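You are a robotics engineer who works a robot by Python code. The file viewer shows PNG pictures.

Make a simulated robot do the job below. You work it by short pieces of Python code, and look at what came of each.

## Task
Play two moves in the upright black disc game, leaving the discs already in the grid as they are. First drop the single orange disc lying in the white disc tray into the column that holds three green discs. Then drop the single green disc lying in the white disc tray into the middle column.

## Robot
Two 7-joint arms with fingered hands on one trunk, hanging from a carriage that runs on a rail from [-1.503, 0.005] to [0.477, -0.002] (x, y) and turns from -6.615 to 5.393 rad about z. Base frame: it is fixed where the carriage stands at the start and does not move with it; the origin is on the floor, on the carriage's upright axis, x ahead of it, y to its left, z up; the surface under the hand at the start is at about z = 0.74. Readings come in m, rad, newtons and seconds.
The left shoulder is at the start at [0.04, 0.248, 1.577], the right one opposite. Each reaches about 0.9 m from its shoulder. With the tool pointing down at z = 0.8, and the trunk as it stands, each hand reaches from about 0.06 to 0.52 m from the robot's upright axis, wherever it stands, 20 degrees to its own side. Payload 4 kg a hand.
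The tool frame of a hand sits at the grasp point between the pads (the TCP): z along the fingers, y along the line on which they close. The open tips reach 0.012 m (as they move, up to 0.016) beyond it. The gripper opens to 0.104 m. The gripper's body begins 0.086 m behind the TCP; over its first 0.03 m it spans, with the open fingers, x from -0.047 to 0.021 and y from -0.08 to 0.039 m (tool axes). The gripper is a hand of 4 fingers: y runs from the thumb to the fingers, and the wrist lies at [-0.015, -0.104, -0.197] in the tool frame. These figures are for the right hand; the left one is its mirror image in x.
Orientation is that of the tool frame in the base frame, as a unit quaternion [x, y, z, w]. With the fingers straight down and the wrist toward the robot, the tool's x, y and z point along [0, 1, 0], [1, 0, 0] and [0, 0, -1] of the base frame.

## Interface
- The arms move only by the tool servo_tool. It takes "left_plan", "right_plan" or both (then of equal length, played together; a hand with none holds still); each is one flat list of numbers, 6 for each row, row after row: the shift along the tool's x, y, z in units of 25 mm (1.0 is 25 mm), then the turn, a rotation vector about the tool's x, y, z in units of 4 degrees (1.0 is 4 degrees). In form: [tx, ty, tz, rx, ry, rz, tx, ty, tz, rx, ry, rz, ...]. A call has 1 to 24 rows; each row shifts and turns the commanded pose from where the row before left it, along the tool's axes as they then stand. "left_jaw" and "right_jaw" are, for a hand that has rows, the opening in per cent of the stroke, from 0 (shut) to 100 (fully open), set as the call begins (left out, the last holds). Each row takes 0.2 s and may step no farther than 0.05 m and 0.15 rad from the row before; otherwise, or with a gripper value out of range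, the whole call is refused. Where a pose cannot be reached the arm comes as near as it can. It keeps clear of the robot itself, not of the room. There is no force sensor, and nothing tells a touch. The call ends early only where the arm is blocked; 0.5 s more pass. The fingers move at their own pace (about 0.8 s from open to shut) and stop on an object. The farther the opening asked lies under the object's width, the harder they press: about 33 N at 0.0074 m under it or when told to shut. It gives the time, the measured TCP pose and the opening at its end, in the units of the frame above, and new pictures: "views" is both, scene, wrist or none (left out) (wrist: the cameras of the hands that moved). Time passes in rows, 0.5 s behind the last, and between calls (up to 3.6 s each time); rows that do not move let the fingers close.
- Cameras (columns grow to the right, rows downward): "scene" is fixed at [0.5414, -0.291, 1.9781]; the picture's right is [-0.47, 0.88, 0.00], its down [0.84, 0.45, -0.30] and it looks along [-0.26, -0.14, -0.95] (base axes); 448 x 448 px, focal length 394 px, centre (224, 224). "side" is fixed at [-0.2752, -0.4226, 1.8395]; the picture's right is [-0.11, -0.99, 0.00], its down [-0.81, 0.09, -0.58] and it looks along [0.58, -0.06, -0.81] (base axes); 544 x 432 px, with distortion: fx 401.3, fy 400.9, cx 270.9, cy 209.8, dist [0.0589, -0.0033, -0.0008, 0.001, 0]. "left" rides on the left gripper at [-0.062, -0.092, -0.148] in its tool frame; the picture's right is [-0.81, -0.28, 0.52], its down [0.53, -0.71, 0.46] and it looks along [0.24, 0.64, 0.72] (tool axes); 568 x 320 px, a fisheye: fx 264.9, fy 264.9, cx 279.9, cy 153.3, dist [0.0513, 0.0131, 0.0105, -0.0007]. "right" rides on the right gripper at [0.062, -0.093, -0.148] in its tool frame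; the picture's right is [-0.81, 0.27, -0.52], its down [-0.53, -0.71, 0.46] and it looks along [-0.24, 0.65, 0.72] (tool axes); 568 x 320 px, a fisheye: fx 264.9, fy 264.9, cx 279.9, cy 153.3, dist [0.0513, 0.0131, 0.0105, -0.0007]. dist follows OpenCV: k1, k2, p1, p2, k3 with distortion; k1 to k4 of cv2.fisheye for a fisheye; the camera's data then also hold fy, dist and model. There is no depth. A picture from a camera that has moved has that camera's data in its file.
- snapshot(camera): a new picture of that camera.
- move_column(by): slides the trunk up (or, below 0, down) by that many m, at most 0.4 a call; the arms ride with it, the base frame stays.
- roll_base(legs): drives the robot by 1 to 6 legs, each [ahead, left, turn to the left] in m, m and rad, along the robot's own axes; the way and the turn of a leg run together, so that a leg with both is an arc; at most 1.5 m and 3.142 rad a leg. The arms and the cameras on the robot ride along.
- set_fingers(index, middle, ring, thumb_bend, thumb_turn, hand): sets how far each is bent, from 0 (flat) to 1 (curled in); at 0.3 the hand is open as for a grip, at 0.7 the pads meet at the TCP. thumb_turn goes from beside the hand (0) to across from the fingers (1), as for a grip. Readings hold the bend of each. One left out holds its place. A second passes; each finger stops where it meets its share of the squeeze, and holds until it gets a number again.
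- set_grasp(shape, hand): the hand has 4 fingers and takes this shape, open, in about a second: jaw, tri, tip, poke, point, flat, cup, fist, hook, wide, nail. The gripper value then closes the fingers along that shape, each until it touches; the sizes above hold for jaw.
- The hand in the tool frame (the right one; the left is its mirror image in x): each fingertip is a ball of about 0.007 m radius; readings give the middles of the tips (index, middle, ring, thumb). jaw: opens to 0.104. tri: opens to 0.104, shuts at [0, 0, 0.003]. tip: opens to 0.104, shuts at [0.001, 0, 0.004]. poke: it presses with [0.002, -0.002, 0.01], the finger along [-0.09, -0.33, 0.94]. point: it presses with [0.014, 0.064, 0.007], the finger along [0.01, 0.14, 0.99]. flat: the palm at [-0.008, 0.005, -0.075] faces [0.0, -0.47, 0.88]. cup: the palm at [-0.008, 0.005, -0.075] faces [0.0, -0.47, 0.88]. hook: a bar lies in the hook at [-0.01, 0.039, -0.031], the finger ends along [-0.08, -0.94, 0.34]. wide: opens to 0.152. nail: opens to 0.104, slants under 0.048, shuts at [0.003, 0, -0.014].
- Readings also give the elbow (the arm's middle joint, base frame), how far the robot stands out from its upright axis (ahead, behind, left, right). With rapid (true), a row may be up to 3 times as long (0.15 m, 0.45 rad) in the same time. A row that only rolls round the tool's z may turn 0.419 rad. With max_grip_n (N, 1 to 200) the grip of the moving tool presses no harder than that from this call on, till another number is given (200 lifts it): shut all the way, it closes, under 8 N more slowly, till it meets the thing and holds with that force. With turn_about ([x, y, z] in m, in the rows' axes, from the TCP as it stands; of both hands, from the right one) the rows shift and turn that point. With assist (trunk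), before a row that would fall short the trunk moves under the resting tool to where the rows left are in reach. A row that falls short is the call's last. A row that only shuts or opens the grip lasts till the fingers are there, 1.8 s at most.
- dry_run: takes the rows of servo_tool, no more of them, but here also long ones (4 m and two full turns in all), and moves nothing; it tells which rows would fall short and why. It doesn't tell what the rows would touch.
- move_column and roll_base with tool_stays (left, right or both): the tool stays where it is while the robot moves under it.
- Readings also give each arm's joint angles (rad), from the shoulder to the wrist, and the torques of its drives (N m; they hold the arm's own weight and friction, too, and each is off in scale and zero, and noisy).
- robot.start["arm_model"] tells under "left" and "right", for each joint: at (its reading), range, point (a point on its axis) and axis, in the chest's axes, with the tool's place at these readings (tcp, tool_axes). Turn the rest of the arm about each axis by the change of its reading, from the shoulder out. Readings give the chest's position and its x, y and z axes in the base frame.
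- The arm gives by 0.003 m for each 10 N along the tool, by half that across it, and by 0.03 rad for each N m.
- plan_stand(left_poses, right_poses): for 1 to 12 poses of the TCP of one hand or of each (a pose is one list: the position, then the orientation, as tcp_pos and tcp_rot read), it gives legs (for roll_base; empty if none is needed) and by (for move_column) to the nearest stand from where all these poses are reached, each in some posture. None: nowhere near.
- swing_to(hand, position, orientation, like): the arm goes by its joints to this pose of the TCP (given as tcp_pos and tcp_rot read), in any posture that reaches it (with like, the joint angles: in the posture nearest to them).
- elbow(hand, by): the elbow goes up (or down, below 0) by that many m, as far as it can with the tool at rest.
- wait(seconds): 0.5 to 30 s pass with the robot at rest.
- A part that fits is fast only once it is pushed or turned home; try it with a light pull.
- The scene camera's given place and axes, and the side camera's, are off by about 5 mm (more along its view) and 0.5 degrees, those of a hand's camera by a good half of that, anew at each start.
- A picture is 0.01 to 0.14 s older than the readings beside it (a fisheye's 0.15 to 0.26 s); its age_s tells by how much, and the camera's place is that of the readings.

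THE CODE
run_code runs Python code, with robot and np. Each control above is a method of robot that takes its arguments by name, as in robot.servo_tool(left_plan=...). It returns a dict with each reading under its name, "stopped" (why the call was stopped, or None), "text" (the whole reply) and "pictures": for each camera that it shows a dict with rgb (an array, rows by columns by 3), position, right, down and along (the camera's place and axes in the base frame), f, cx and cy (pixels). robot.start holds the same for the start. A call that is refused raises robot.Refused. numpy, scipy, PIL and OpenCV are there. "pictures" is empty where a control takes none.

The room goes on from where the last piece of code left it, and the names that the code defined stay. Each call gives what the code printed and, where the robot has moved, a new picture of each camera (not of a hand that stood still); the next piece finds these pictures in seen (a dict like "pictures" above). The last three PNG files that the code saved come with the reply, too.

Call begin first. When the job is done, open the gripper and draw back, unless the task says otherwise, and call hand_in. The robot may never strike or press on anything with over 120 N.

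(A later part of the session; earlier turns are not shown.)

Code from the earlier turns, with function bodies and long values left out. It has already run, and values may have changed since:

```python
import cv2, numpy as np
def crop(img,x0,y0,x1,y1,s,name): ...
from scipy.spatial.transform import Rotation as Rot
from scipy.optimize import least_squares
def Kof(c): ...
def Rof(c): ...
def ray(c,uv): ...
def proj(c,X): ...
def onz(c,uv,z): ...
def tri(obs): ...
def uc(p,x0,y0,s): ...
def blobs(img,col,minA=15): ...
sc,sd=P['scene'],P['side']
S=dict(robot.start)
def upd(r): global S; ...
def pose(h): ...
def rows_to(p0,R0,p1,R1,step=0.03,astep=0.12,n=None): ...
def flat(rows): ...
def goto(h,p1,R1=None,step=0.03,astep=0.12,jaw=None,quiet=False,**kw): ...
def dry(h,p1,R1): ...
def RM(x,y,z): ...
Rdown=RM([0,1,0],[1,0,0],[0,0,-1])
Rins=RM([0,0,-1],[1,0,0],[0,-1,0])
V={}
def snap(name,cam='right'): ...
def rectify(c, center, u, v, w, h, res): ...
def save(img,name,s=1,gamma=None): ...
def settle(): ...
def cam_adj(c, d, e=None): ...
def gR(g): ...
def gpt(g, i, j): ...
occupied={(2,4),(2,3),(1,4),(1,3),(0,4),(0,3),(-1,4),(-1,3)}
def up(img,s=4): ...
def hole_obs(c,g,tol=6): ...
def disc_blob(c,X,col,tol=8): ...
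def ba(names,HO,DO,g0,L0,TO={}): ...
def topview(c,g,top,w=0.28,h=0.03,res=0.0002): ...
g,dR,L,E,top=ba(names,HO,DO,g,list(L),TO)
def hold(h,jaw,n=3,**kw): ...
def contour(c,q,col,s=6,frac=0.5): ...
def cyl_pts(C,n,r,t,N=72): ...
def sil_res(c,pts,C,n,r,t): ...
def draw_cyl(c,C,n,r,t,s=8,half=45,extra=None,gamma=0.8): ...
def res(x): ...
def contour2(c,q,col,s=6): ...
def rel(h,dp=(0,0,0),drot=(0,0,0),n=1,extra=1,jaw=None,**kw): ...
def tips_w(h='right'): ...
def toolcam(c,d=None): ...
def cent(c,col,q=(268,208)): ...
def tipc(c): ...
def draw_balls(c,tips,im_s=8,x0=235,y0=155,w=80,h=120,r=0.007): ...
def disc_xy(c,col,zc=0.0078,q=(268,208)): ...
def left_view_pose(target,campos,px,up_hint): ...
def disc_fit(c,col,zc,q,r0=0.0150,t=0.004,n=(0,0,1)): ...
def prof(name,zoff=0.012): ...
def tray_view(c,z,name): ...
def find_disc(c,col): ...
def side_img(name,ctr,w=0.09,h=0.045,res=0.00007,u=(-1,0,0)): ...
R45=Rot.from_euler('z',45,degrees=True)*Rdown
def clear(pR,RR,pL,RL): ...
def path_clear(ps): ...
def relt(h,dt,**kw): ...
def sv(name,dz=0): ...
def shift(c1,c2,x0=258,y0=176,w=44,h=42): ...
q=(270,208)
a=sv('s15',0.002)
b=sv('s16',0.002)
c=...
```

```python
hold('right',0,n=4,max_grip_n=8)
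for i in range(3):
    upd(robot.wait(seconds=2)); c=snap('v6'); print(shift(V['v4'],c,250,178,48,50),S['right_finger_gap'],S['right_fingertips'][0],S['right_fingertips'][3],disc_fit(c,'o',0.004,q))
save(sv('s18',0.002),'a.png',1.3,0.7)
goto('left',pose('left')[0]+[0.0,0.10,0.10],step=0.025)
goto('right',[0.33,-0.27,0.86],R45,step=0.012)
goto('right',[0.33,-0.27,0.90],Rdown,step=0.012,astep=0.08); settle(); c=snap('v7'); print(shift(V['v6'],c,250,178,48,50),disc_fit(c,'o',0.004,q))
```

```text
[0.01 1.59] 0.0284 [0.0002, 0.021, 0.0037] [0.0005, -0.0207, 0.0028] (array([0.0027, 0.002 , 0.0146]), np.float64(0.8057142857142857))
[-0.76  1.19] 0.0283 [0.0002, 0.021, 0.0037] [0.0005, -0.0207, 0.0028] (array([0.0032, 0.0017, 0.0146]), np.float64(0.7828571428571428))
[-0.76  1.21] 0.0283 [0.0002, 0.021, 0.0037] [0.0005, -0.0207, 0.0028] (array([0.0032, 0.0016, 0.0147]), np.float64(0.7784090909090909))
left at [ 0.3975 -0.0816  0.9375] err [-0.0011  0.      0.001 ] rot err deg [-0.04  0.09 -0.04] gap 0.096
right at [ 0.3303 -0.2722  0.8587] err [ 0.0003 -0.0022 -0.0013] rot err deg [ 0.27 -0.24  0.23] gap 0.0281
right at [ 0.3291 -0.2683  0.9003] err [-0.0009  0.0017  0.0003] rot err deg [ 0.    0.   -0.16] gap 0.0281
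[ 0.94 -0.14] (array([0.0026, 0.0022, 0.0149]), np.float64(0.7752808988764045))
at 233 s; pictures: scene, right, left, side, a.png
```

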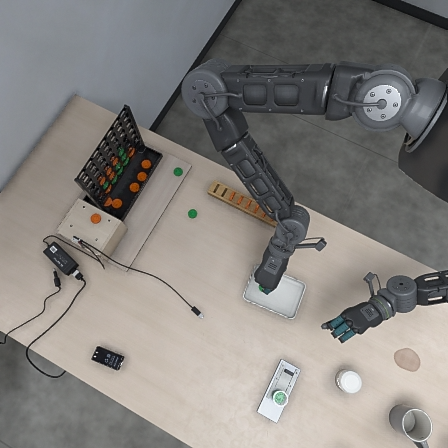

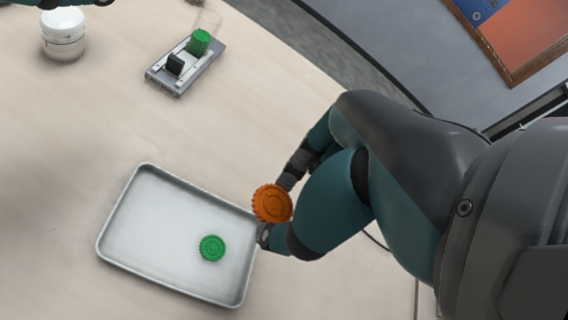

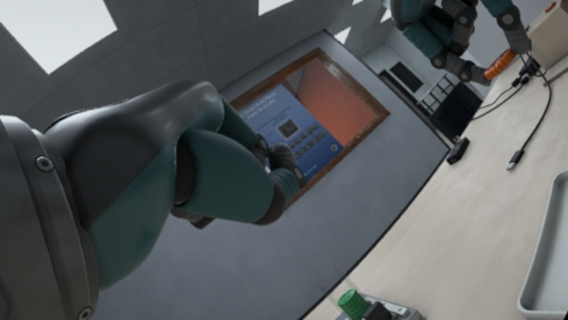

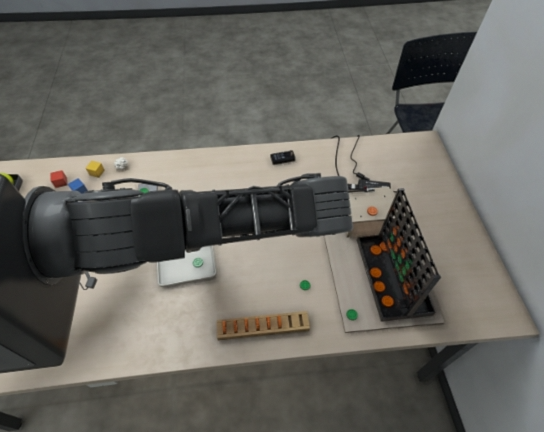

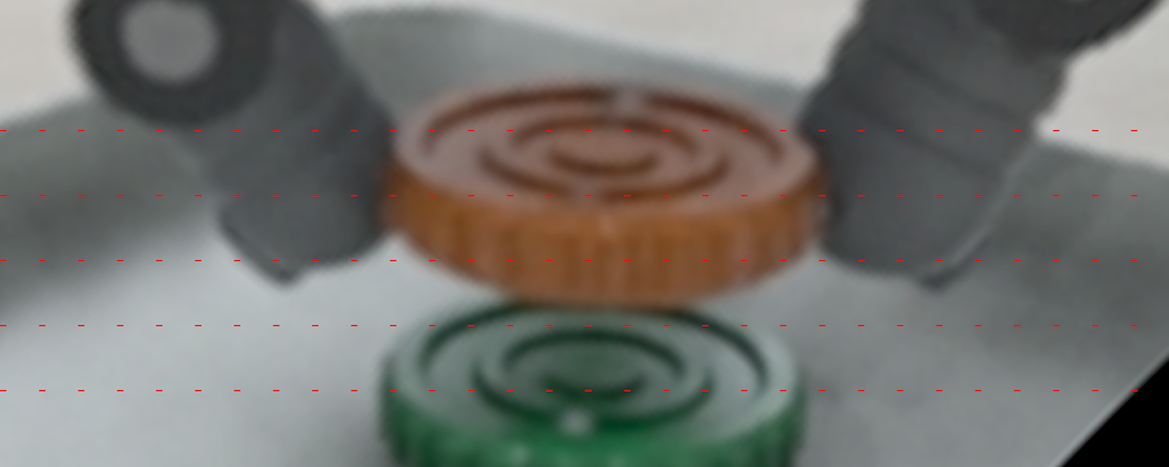

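```python
p,R=pose('right'); tgt=p+[0,0,-0.004]
pL,RL=left_view_pose(tgt,tgt+[0,0.15,0],(470,175),[[0,1,0],[0,0,1]])
print(pL,'wrist',pL+RL.apply([0.015,-0.104,-0.197]),clear(p,R,pL,RL),path_clear([pose('left'),(pL,RL)]))
r=dry('left',pL,RL)
if 'every row' in r['text']:
    goto('left',pL,RL,step=0.02,astep=0.1); settle(); cl=snap('e0','left'); c=snap('v8'); print(cl['position'],pose('right')[0])
    def edge_img(cl,res=0.00006):
        p,R=pose('right')
        im=rectify(cl,p+R.apply([0,0,0.004]),R.apply([0,-1,0]),R.apply([0,0,1]),0.084,0.03,res)
        for y in np.arange(0,500,83.333):
            for x in range(0,1400,30): cv2.line(im,(x,int(y)),(x+4,int(y)),(255,0,0),1)
        cv2.line(im,(700,0),(700,20),(255,0,0),1)
        return im
    save(edge_img(cl),'a.png',1,0.7); print(S['right_fingertips'])
```

```text
[ 0.4352 -0.2611  0.9529] wrist [ 0.3893 -0.0483  0.9032] 0.011 0.011
every row is in reach
left fingertips at the last pose, as now bent (base frame): [[0.412, -0.208, 0.96], [0.427, -0.203, 0.961], [0.44, -0.193, 0.96], [0.411, -0.253, 0.973]]
left at [ 0.4342 -0.2628  0.9521] err [-0.001  -0.0017 -0.0008] rot err deg [-0.16  0.18 -0.28] gap 0.096
[ 0.3314 -0.1181  0.895 ] [ 0.3296 -0.2678  0.8999]
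[[0.0001, 0.0215, 0.004], [-0.0088, -0.003, -0.0593], [-0.0259, -0.0039, -0.0659], [-0.0007, -0.0218, 0.003]]
at 236 s; pictures: scene, left, side, a.png
```

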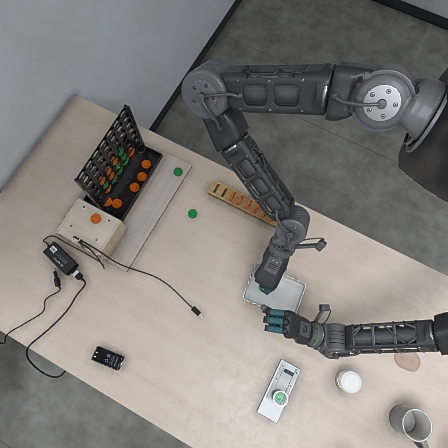

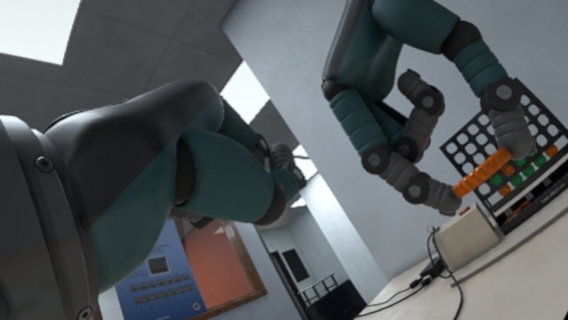

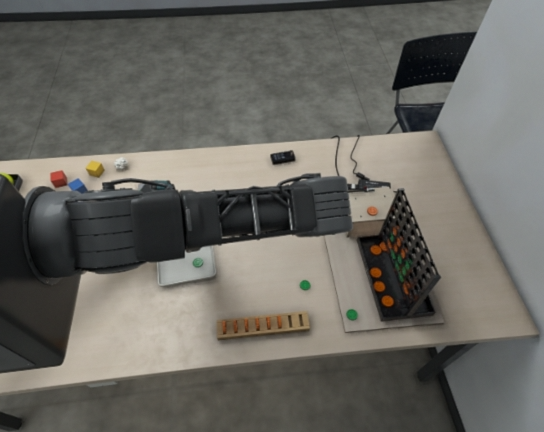

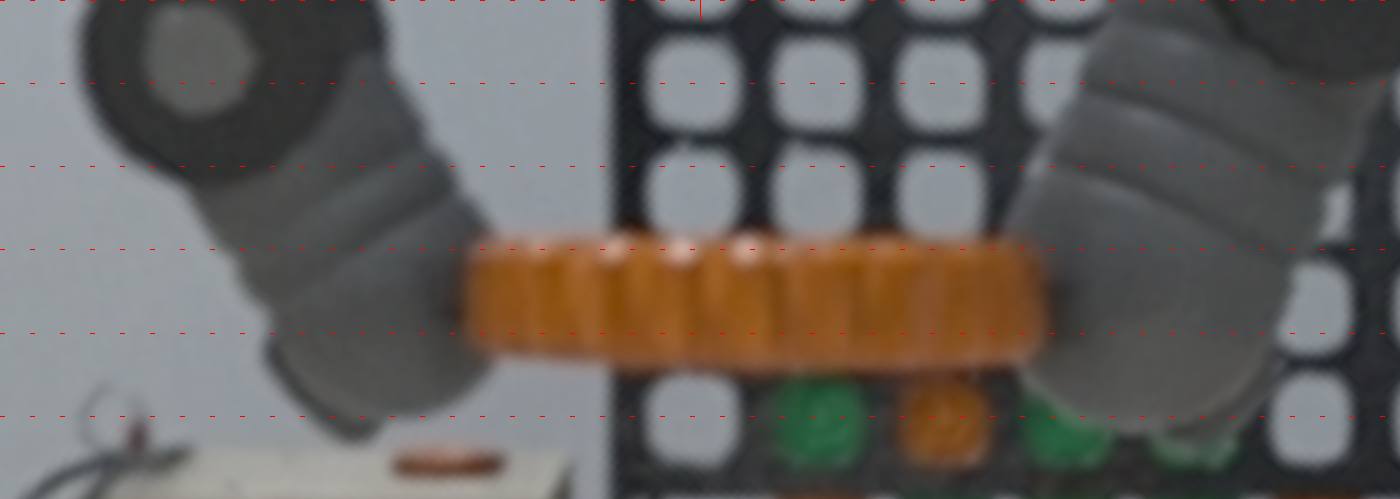

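```python
goto('left',pose('left')[0]+[0.02,0.12,0.03],step=0.025)
RI=Rot.from_euler('z',g[3])*Rins
goto('right',[0.30,-0.45,1.0],Rot.from_euler('x',-30,degrees=True)*Rdown,step=0.02,astep=0.08)
r=dry('right',[0.22,-0.72,1.06],RI)
if 'every row' in r['text']:
    goto('right',[0.22,-0.72,1.06],RI,step=0.02,astep=0.08); settle(); c=snap('w0'); print(disc_fit(c,'o',0.0043,q))
    dry('right',[0.1843,-0.8444,1.01],RI)
print(S['text'])
```

```text
left at [ 0.4542 -0.1406  0.9811] err [-0.0013  0.0009 -0.0001] rot err deg [-0.1   0.06  0.08] gap 0.096
right at [ 0.3011 -0.4497  0.9994] err [ 0.0011  0.0003 -0.0006] rot err deg [ 0.18 -0.29  0.16] gap 0.0274
every row is in reach
right fingertips at the last pose, as now bent (base frame): [[0.241, -0.724, 1.062], [0.216, -0.662, 1.07], [0.214, -0.655, 1.088], [0.199, -0.724, 1.062]]
right at [ 0.219  -0.7197  1.0621] err [-0.001   0.0003  0.0021] rot err deg [-0.23  0.11 -0.14] gap 0.0274
(array([0.0026, 0.0026, 0.0147]), np.float64(0.6742857142857143))
every row is in reach
right fingertips at the last pose, as now bent (base frame): [[0.206, -0.848, 1.009], [0.181, -0.786, 1.017], [0.18, -0.779, 1.035], [0.164, -0.848, 1.009]]
t: 244.1
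left_tcp_pos: [0.4541, -0.1407, 0.9807]
left_tcp_rot: [0.785, 0.096, 0.122, 0.6]
left_finger_gap: 0.096
left_shape: fist
left_bend: [1.0, 1.0, 1.0, 0.86, 0.85]
left_fingertips: [[-0.0066, -0.0056, -0.0576], [0.0103, -0.0072, -0.0586], [0.0256, -0.0105, -0.0634], [-0.0188, 0.0183, -0.0196]]
left_joint angles: [0.728, 0.297, -1.625, 1.14, 0.62, 0.972, 0.154]
left_joint torques: [13.59, -3.03, 6.88, 4.91, 0.3, 1.13, 0.01]
left_elbow: [0.2524, 0.3152, 1.1332]
right_tcp_pos: [0.2193, -0.7198, 1.0623]
right_tcp_rot: [0.494, 0.504, -0.497, 0.505]
right_finger_gap: 0.0276
right_shape: tip
right_bend: [0.59, 1.0, 1.0, 0.6, 1.0]
right_fingertips: [[0.0001, 0.0215, 0.004], [-0.0088, -0.003, -0.0593], [-0.0259, -0.0039, -0.0659], [-0.0001, -0.0209, 0.0034]]
right_joint angles: [0.586, 1.812, -1.864, 2.021, -0.696, -1.555, 1.185]
right_joint torques: [2.64, 16.02, 2.54, 0.21, -0.28, -0.95, 0.17]
right_elbow: [0.0067, -0.5709, 1.4097]
trunk travel left (down, up): [-0.499, 0.264]
robot x, y, heading: [0.003, -0.0012, -0.003]
stands out: [0.484, 0.094, 0.385, 0.734]
chest position: [-0.0007, 0.0004, 1.3734]
chest axes: [[1.0, 0.0, 0.0], [0.0, 1.0, 0.0], [0.0, 0.0, 1.0]]
at 244 s; pictures: scene, right, left, side
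```

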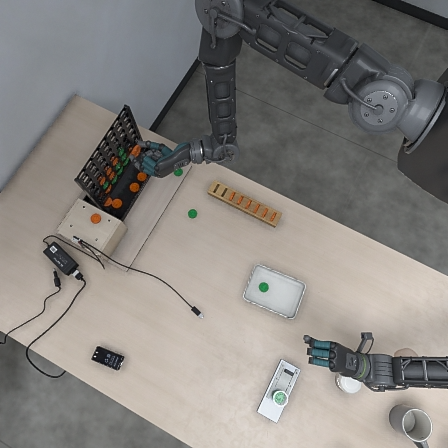

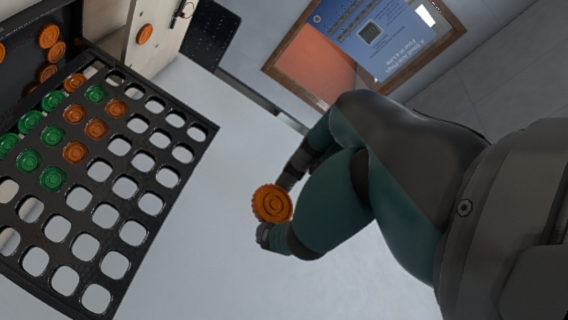

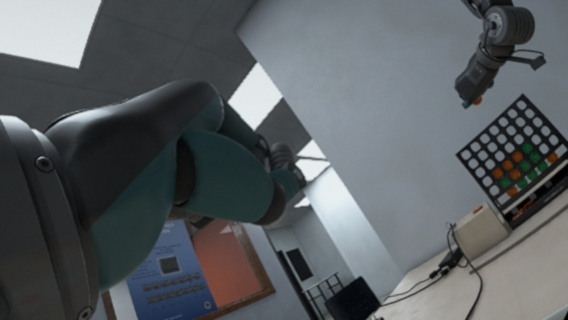

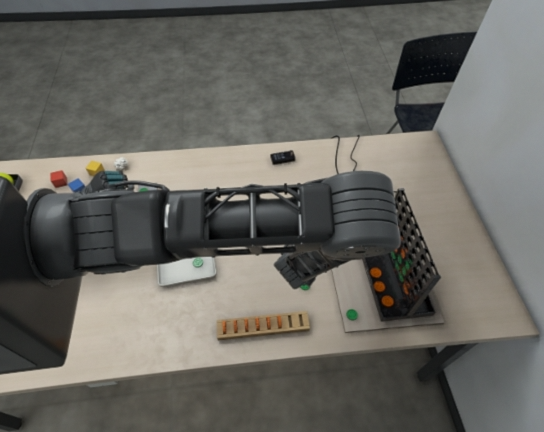

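```python
def pnp(c,verbose=True):
    ca=cam_adj(c,dR); ho=hole_obs(ca,g)
    for it in range(2):
        I=[h[0] for h in ho];J=[h[1] for h in ho];U=np.array([h[2] for h in ho])
        s=least_squares(lambda e: np.r_[(proj(cam_adj(c,dR,e),gpt(g,I,J))-U).ravel()/0.3,e[:3]/0.003,e[3:]/0.004],np.zeros(6),loss='soft_l1',x_scale=0.001)
        er=np.linalg.norm(proj(cam_adj(c,dR,s.x),gpt(g,I,J))-U,axis=1); ho=[h for h,e in zip(ho,er) if e<0.7]
    ca=cam_adj(c,dR,s.x); tc=toolcam(c)
    Rt=Rot.from_matrix(Rof(ca)@Rof(tc).T); pt=ca['position']-Rt.apply(tc['position'])
    if verbose: print('holes',len(ho),'rms',np.sqrt(np.mean(er**2)).round(2),'tcp vision',pt,'reading',c['tcp'][0],'rot err',np.degrees((Rt*RI.inv()).as_rotvec()).round(2))
    return ca,pt,Rt,ho
def disc_rel(c,col,icol,zc=0.0043):
    ca,pt,Rt,ho=pnp(c); x,fr=disc_fit(c,col,zc,(271,203))
    C=pt+Rt.apply(np.r_[x[:2],zc]); slot=gpt(g,[icol],[-top/g[7]])[0]
    d=gR(g).inv().apply(C-slot); print('disc in tool',x,round(fr,2),' disc-slot mm',d*1000,'bottom over top',round(d[2]*1000-15.6,1))
    return ca,C,d
def show_ins(c,ca,C,icol,name):
    R=gR(g); slot=gpt(g,[icol],[-top/g[7]])[0]
    im=rectify(ca,slot+R.apply([0,0.0033,0.005]),R.apply([-1,0,0]),R.apply([0,0,-1]),0.12,0.09,0.00012)
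    for dx in (-0.0168,0.0168): cv2.line(im,(int(500+dx/0.00012),400),(int(500+dx/0.00012),440),(255,0,0),1)
    cv2.line(im,(500,400),(500,440),(0,255,255),1)
    save(im,name,1,0.7)
goto('right',[0.1843,-0.80,1.04],RI,step=0.015); settle(); c=snap('w1'); disc_rel(c,'o',-1)
goto('right',[0.1835,-0.8444,1.031],RI,step=0.01); settle(); c=snap('w2'); ca,C,d=disc_rel(c,'o',-1); show_ins(c,ca,C,-1,'a.png')
```

```text
right at [ 0.1842 -0.8015  1.0405] err [-0.0001 -0.0015  0.0005] rot err deg [-0.23  0.11 -0.14] gap 0.0279
holes 13 rms 0.1 tcp vision [ 0.1843 -0.8012  1.0401] reading [ 0.1842 -0.8016  1.0405] rot err [-0.24  0.1   0.01]
disc in tool [0.0023 0.0026 0.0146] 0.71  disc-slot mm [ 2.3328 43.1671 36.2711] bottom over top 20.7
right at [ 0.1851 -0.8433  1.0303] err [ 0.0016  0.0011 -0.0007] rot err deg [ 0.52 -0.28  0.26] gap 0.0279
holes 8 rms 0.13 tcp vision [ 0.1837 -0.8442  1.0303] reading [ 0.1846 -0.8436  1.0307] rot err [ 0.37 -0.06  0.48]
disc in tool [0.0021 0.0029 0.0145] 0.73  disc-slot mm [ 1.3294  0.2801 26.5845] bottom over top 11.0
at 248 s; pictures: scene, right, side, a.png
```

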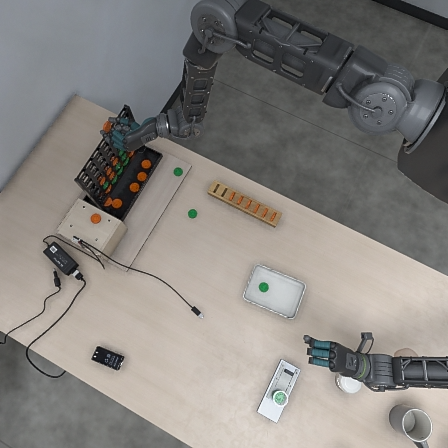

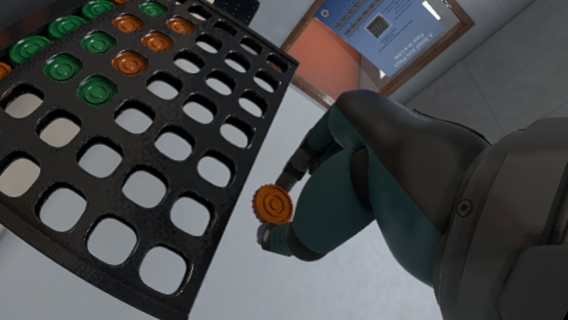

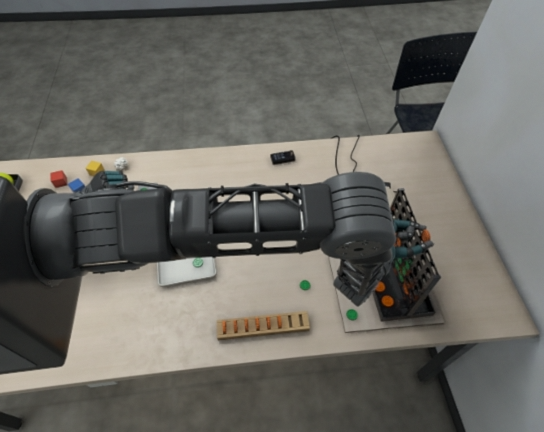

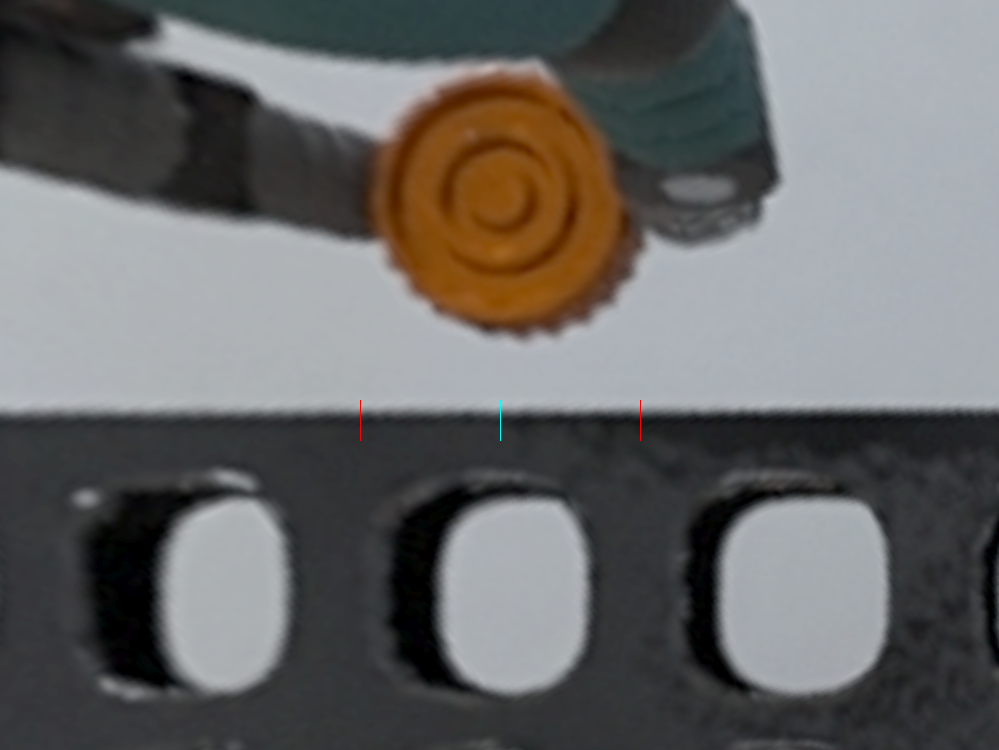

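```python
import inspect
def hole_obs(c,g,tol=6):
    s=4; G=up(cv2.cvtColor(c['rgb'],cv2.COLOR_RGB2GRAY).astype(np.float32),s)
    sat=up(cv2.cvtColor(c['rgb'],cv2.COLOR_RGB2HSV)[...,1].astype(np.float32),s)
    m=((G>92)&(sat<70)).astype(np.uint8)
    m=cv2.morphologyEx(m,cv2.MORPH_OPEN,np.ones((7,7),np.uint8))
    n,l,st,ce=cv2.connectedComponentsWithStats(m)
    out=[]
    for i in range(-3,4):
        for j in range(5):
            if (i,j) in occupied: continue
            X=gpt(g,[i],[j])[0]; d=X-c['position']; d/=np.linalg.norm(d)
            if abs(d[1])<0.68: continue
            q=proj(c,X)[0]
            if not(0<q[0]<567 and 0<q[1]<319): continue
            k=l[int(q[1]*s+2),int(q[0]*s+2)]
            if k==0 or st[k,4]>55*55*16 or st[k,4]<30*16: continue
            x,y,w,h,_=st[k]
            if x<4 or y<4 or y+h>320*s-4: continue
            ys,xs=np.nonzero(l[y:y+h,x:x+w]==k)
            u=np.c_[(xs+x+.5)/s-.5,(ys+y+.5)/s-.5]
            pts=cv2.fisheye.undistortPoints(u.reshape(-1,1,2),Kof(c),np.array(c['dist'],float)).reshape(-1,2)
            D=np.c_[pts,np.ones(len(pts))]@Rof(c).T; nrm=gR(g).apply([0,1,0])
            t=((X-c['position'])@nrm)/(D@nrm); Q=c['position']+D*t[:,None]
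            rr=np.linalg.norm(Q-c['position'],axis=1); wgt=rr**3
            Qc=(Q*wgt[:,None]).sum(0)/wgt.sum(); uv=proj(c,Qc)[0]
            if np.linalg.norm(uv-q)<tol: out.append((i,j,uv))
    return out
disc_rel(V['w1'],'o',-1); disc_rel(V['w2'],'o',-1)
rel('right',(-0.0005,-0.0002,-0.0085),n=3); settle(); c=snap('w3'); ca,C,d=disc_rel(c,'o',-1); show_ins(c,ca,C,-1,'a.png')
sd2=snap('tmp_s','side'); sc2=snap('tmp_c','scene')
save(np.hstack([sd2['rgb'][205:275,390:460],sc2['rgb'][100:170,80:150]]),'b.png',10)
```

```text
holes 18 rms 0.12 tcp vision [ 0.1843 -0.8012  1.04  ] reading [ 0.1842 -0.8016  1.0405] rot err [-0.26  0.09  0.04]
disc in tool [0.0023 0.0026 0.0146] 0.71  disc-slot mm [ 2.3517 43.1508 36.2338] bottom over top 20.6
holes 14 rms 0.21 tcp vision [ 0.1837 -0.844   1.0302] reading [ 0.1846 -0.8436  1.0307] rot err [ 0.29 -0.09  0.39]
disc in tool [0.0021 0.0029 0.0145] 0.73  disc-slot mm [ 1.3236  0.3985 26.5421] bottom over top 10.9
at [ 0.1833 -0.844   1.0207] moved [ -1.3  -0.4 -10. ] gap 0.0272 tips [0.0001, 0.0215, 0.004] [0.0001, -0.0206, 0.0031] tq [0.94, 18.45, 1.96, -2.31, 0.24, -1.15, 0.13]
holes 13 rms 0.22 tcp vision [ 0.183  -0.8443  1.0218] reading [ 0.1833 -0.8439  1.0207] rot err [ 0.31 -0.13  0.33]
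disc in tool [0.0027 0.0029 0.0145] 0.64  disc-slot mm [ 0.5654  0.1333 17.5114] bottom over top 1.9
at 250 s; pictures: scene, right, side, a.png, b.png
```

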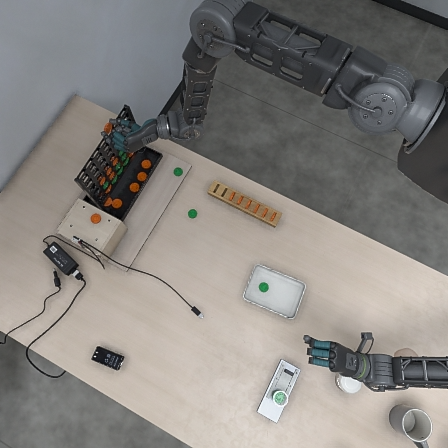

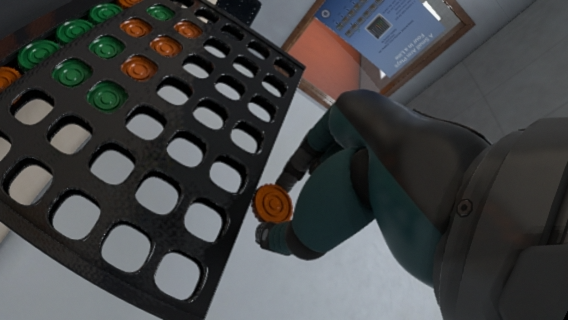

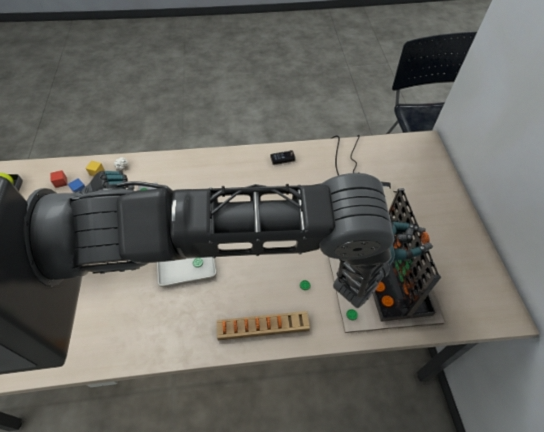

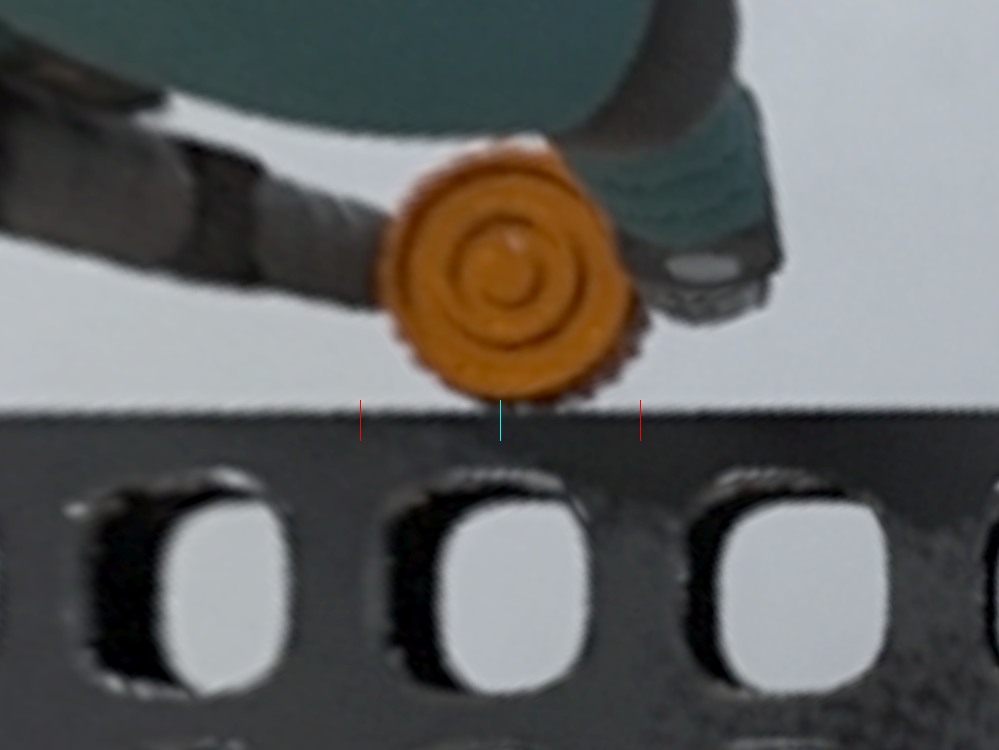

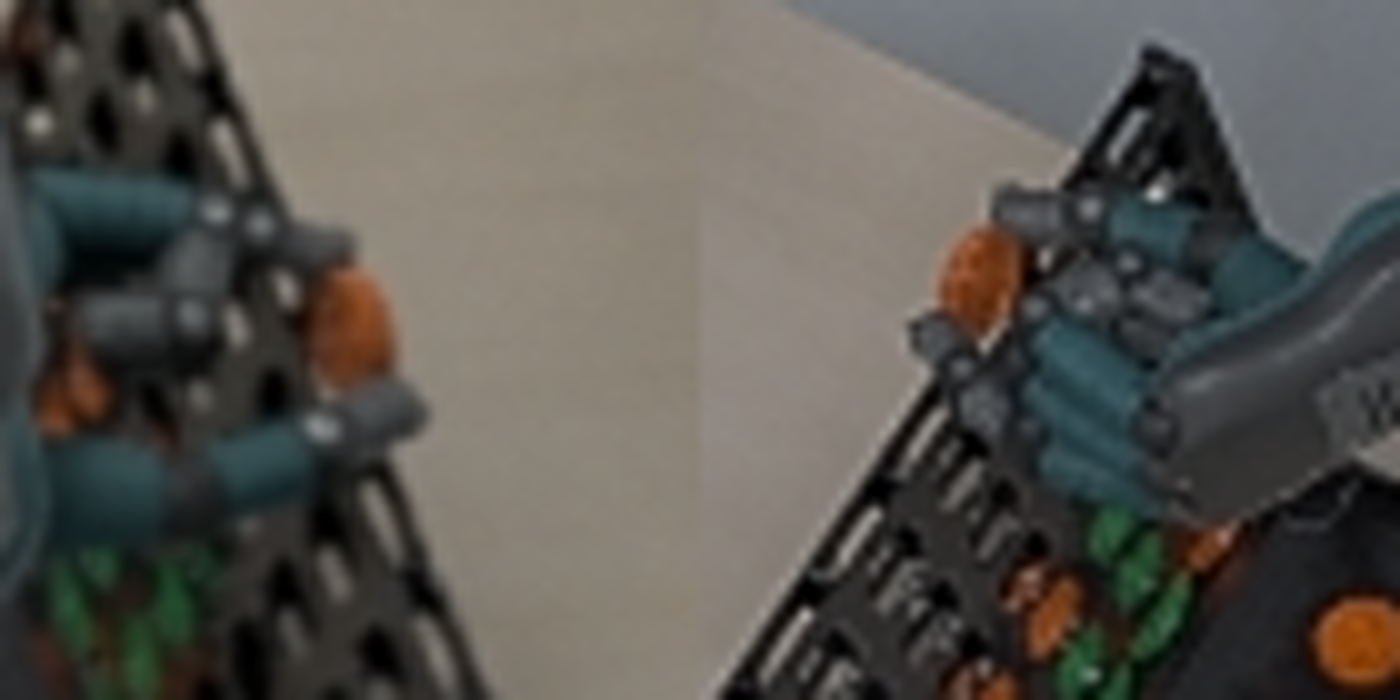

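```python
ims=[]
def face(c,zc=0.0043):
    tc=toolcam(c); return rectify(tc,[0.0025,0.001,zc-0.0033],[0,-1,0],[1,0,0],0.05,0.05,0.00012)
ims.append(face(V['w3']))
for i in range(3):
    rel('right',(0.0006 if i==0 else 0,0,-0.002)); c=snap('w4_%d'%i); sh=shift(V['w3'],c,262,182,32,42); print('shift',sh)
    ca,pt,Rt,ho=pnp(c); ims.append(face(c))
    if sh is None or np.abs(sh).max()>1.5: break
for im in ims:
    cv2.circle(im,(208,208),130,(0,255,255),1)
save(np.hstack(ims),'b.png',1,0.7); show_ins(c,ca,C,-1,'a.png')
```

```text
at [ 0.1855 -0.8441  1.0202] moved [ 2.2 -0.2 -0.5] gap 0.0272 tips [0.0001, 0.0215, 0.004] [-0.001, -0.0217, 0.0026] tq [0.98, 18.5, 1.87, -2.25, 0.23, -1.18, 0.15]
shift [-0.   -0.04]
holes 12 rms 0.23 tcp vision [ 0.1831 -0.8441  1.0216] reading [ 0.1855 -0.8441  1.0202] rot err [ 0.25 -0.14  0.37]
at [ 0.1834 -0.8435  1.018 ] moved [-2.1  0.6 -2.2] gap 0.0272 tips [0.0001, 0.0215, 0.004] [-0.001, -0.0217, 0.0026] tq [0.93, 18.49, 1.87, -2.21, 0.28, -1.16, 0.15]
shift [0.45 0.19]
holes 15 rms 0.24 tcp vision [ 0.184  -0.8439  1.0195] reading [ 0.1834 -0.8435  1.018 ] rot err [ 0.24 -0.13  0.43]
at [ 0.1844 -0.8429  1.0158] moved [ 1.   0.6 -2.2] gap 0.0272 tips [0.0001, 0.0215, 0.004] [-0.001, -0.0217, 0.0026] tq [1.11, 18.47, 1.96, -2.22, 0.19, -1.17, 0.15]
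shift [0.56 0.24]
holes 13 rms 0.21 tcp vision [ 0.184  -0.8439  1.018 ] reading [ 0.1844 -0.8429  1.0158] rot err [ 0.29 -0.15  0.37]
at 251 s; pictures: scene, right, side, b.png, a.png
```

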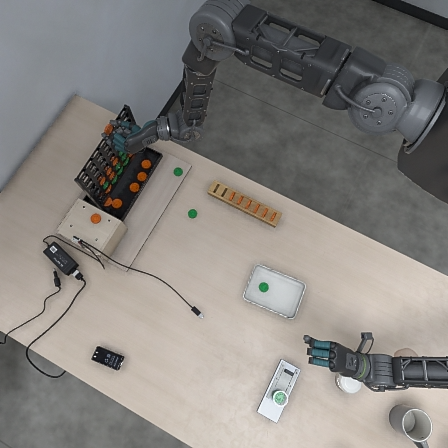

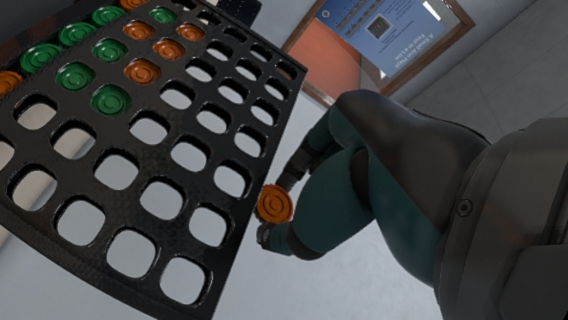

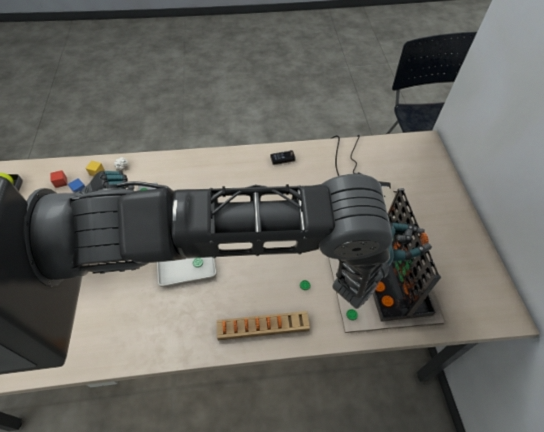

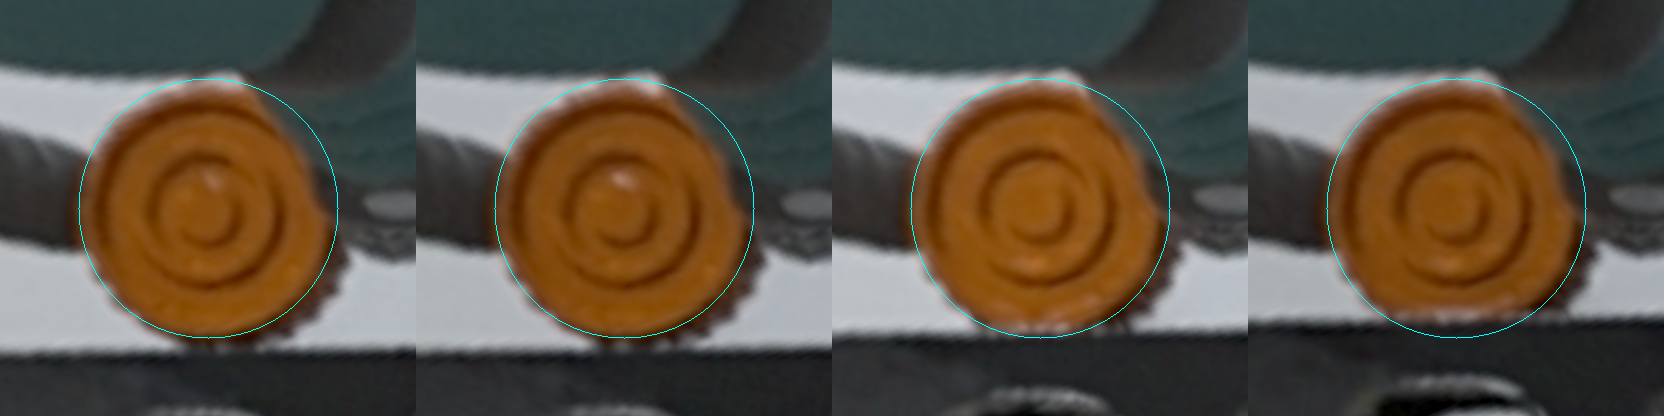

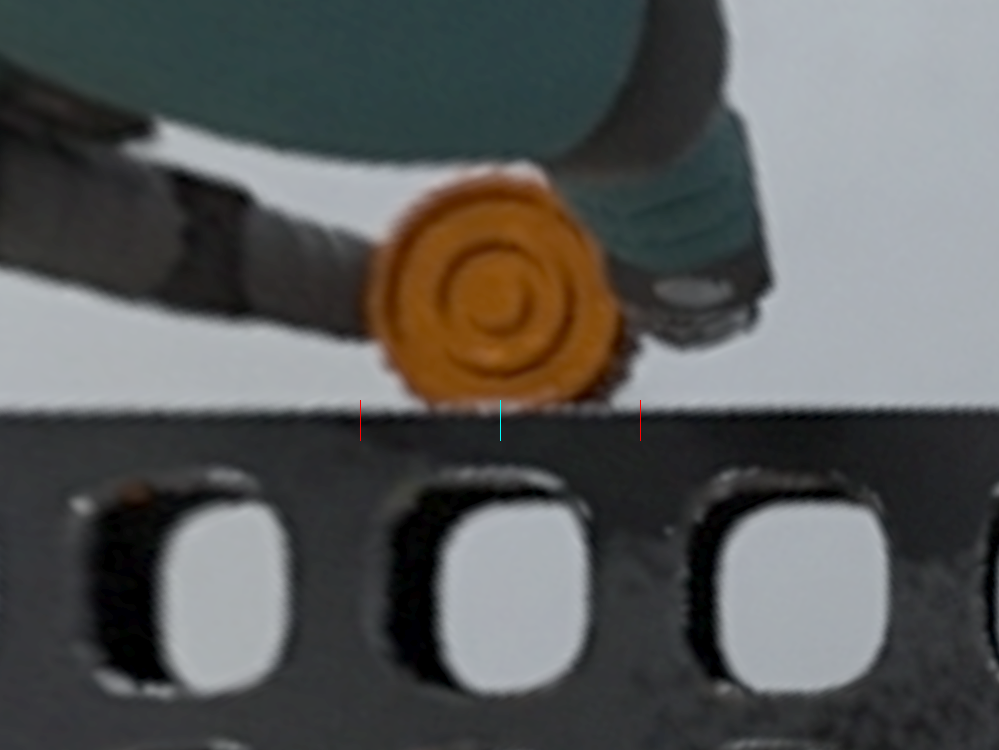

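```python
ims=[face(V['w4_2'])]
for i in range(3):
    rel('right',(0,0,-0.0018)); c=snap('w5_%d'%i); sh=shift(V['w4_2'],c,270,182,26,30); print('shift',sh)
    ca,pt,Rt,ho=pnp(c); ims.append(face(c))
    if sh is None or np.abs(sh).max()>1.5 or pt[2]<1.013: break
for im in ims:
    cv2.circle(im,(208,208),130,(0,255,255),1)
save(np.hstack(ims),'b.png',1,0.7); show_ins(c,ca,C,-1,'a.png')
sd2=snap('tmp_s','side'); sc2=snap('tmp_c','scene')
save(np.hstack([sd2['rgb'][205:275,390:460],sc2['rgb'][100:170,80:150]]),'c.png',10)
```

```text
at [ 0.1842 -0.8426  1.0139] moved [-0.2  0.3 -1.9] gap 0.0272 tips [0.0001, 0.0215, 0.004] [-0.001, -0.0217, 0.0026] tq [1.41, 18.69, 1.77, -2.26, 0.22, -1.15, 0.16]
shift [ 0. -0.]
holes 13 rms 0.2 tcp vision [ 0.1839 -0.844   1.0163] reading [ 0.1842 -0.8426  1.0139] rot err [ 0.27 -0.15  0.32]
at [ 0.1838 -0.8438  1.0124] moved [-0.4 -1.2 -1.5] gap 0.0272 tips [0.0001, 0.0215, 0.004] [-0.001, -0.0217, 0.0026] tq [1.32, 17.78, 1.83, -2.39, 0.0, -0.98, 0.2]
shift [0.02 0.  ]
holes 13 rms 0.2 tcp vision [ 0.1838 -0.8441  1.0143] reading [ 0.1838 -0.8438  1.0124] rot err [ 0.31 -0.15  0.29]
at [ 0.1855 -0.843   1.0103] moved [ 1.7  0.8 -2.1] gap 0.0272 tips [0.0001, 0.0215, 0.004] [-0.001, -0.0217, 0.0026] tq [1.6, 18.55, 1.88, -2.21, 0.18, -1.07, 0.12]
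shift [0.48 0.75]
holes 11 rms 0.19 tcp vision [ 0.1834 -0.8446  1.0124] reading [ 0.1855 -0.843   1.0103] rot err [ 0.41 -0.11  0.26]
at 253 s; pictures: scene, right, side, b.png, a.png, c.png
```

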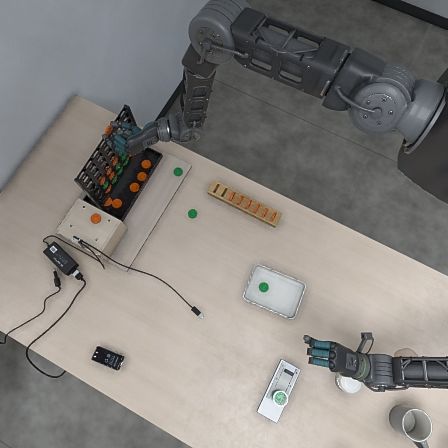

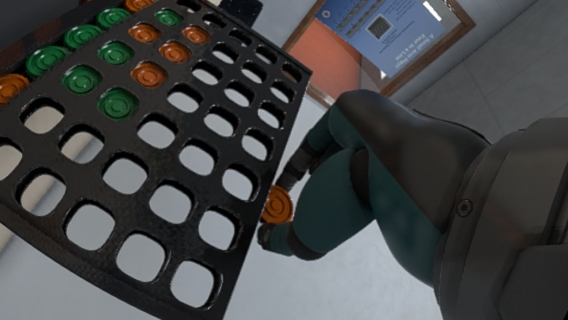

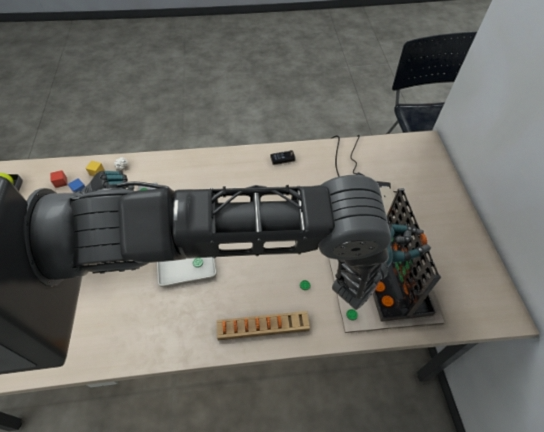

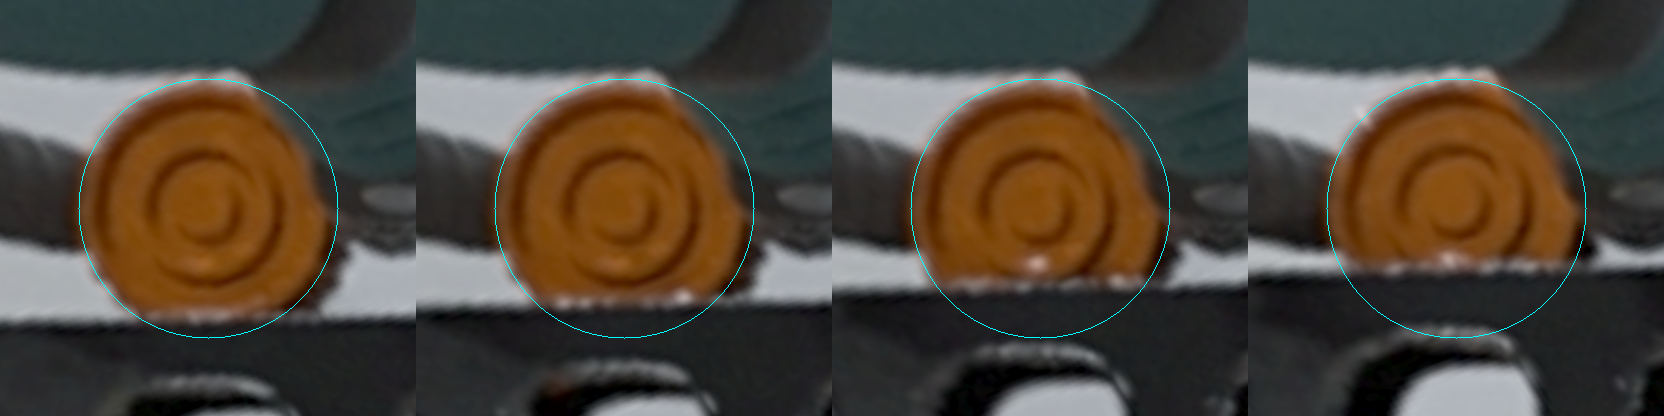

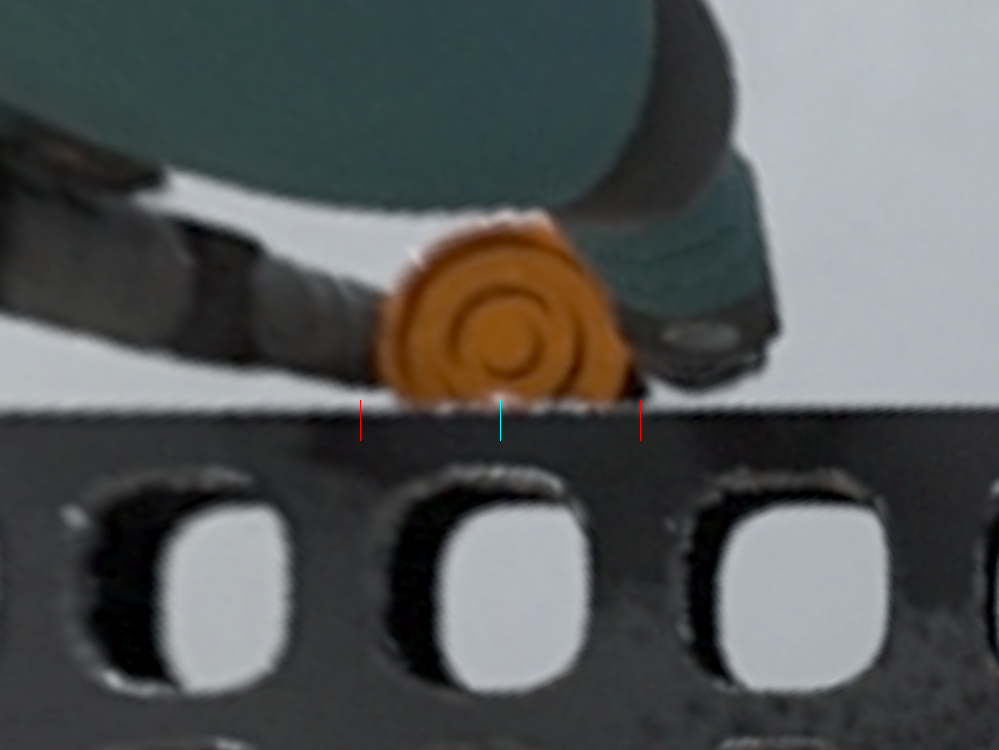

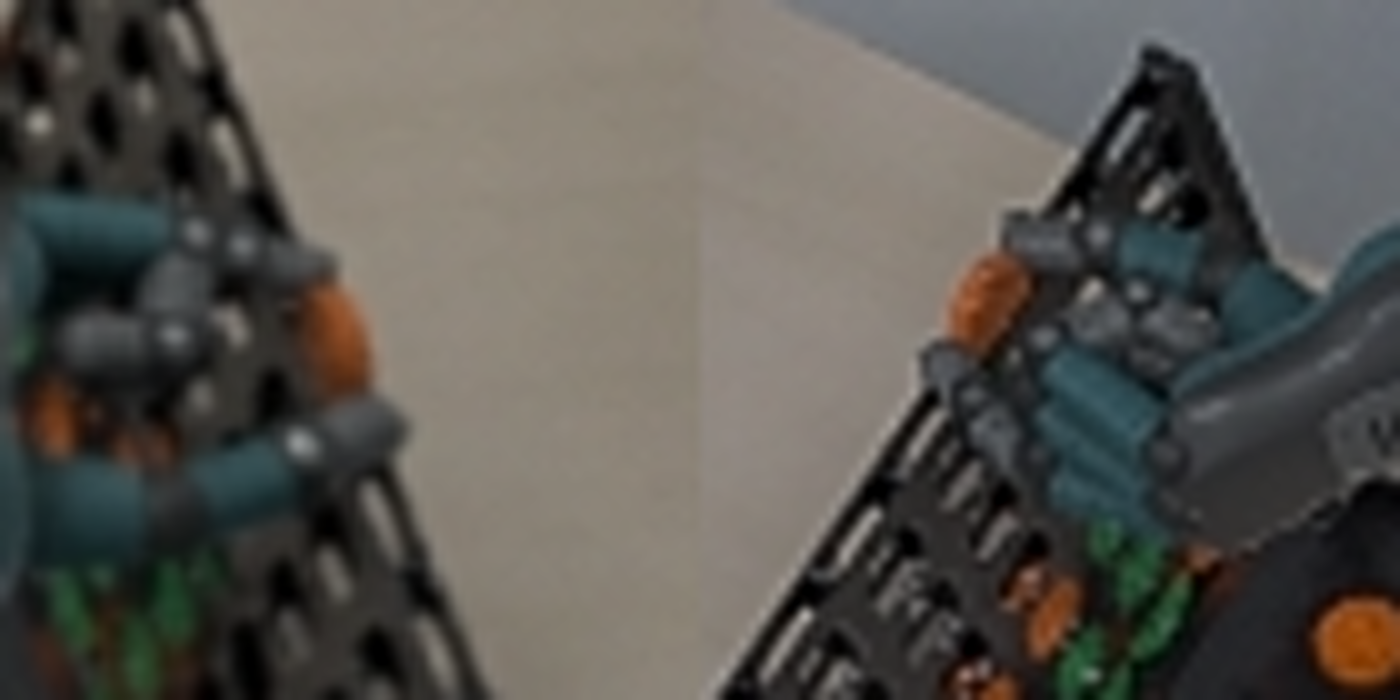

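```python
def fit_static(cam,pts3,obs):
    s=least_squares(lambda e: np.r_[(proj(cam_adj(cam,e),pts3)-obs).ravel()/0.3,e[:3]/0.006,e[3:]/0.009],np.zeros(6),x_scale=0.001); return s.x,s.fun
# disc centres known from the bundle fit
p3=np.array(list(L))
o_sd=np.array([(371.8,210.8),(375.5,272.),(379.2,286.),(387.1,300.5)]); o_sc=np.array([(95.3,218.3),(134.,186.9),(141.4,176.),(145.8,163.6)])
tl=g[:3]+gR(g).apply([[0.128,0,top],[-0.128,0,top]])
e_sd,f1=fit_static(sd,np.vstack([p3,tl]),np.vstack([o_sd,uc((547,118),310,170,6),uc((772,640),310,170,6)]))
e_sc,f2=fit_static(sc,np.vstack([p3,tl]),np.vstack([o_sc,uc((180,450),40,90,5),uc((432,78),40,90,5)]))
print((f1[:12]*0.3).round(2),(f2[:12]*0.3).round(2))
def overlay(cam,e,C,half=22,s=18):
    c=cam_adj(cam,e); q=proj(c,C)[0]; x0,y0=int(q[0])-half,int(q[1])-half
    im=up(c['rgb'][y0:y0+2*half,x0:x0+2*half],s); im=(255*(im/255.)**0.7).astype(np.uint8)
    def dots(X,col):
        for p in (proj(c,X)-[x0,y0]+.5)*s-.5: cv2.circle(im,(int(p[0]),int(p[1])),1,col,-1)
    xs=np.linspace(-0.128,0.128,200)
    for yy,col in [(-0.0068,(255,0,0)),(0.0068,(255,255,0))]: dots(g[:3]+gR(g).apply(np.c_[xs,0*xs+yy,0*xs+top]),col)
    X=cyl_pts(C,gR(g).apply([0,1,0]),0.0155,0.0065); dots(X[X[:,2]>g[2]+top],(0,255,255))
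    return im
C=pt+Rt.apply([0.0022,0.0015,0.0043])
save(np.hstack([overlay(sd2,e_sd,C),overlay(sc2,e_sc,C)]),'a.png')
```

```text
[-0.12  0.17  0.    0.08  0.01 -0.12  0.4   0.26  0.3  -0.31 -0.54 -0.05] [-0.15 -0.31  0.08 -0.46  0.1  -0.26 -0.07  0.28  0.07  0.23 -0.07  0.45]
at 253 s; pictures: a.png
```

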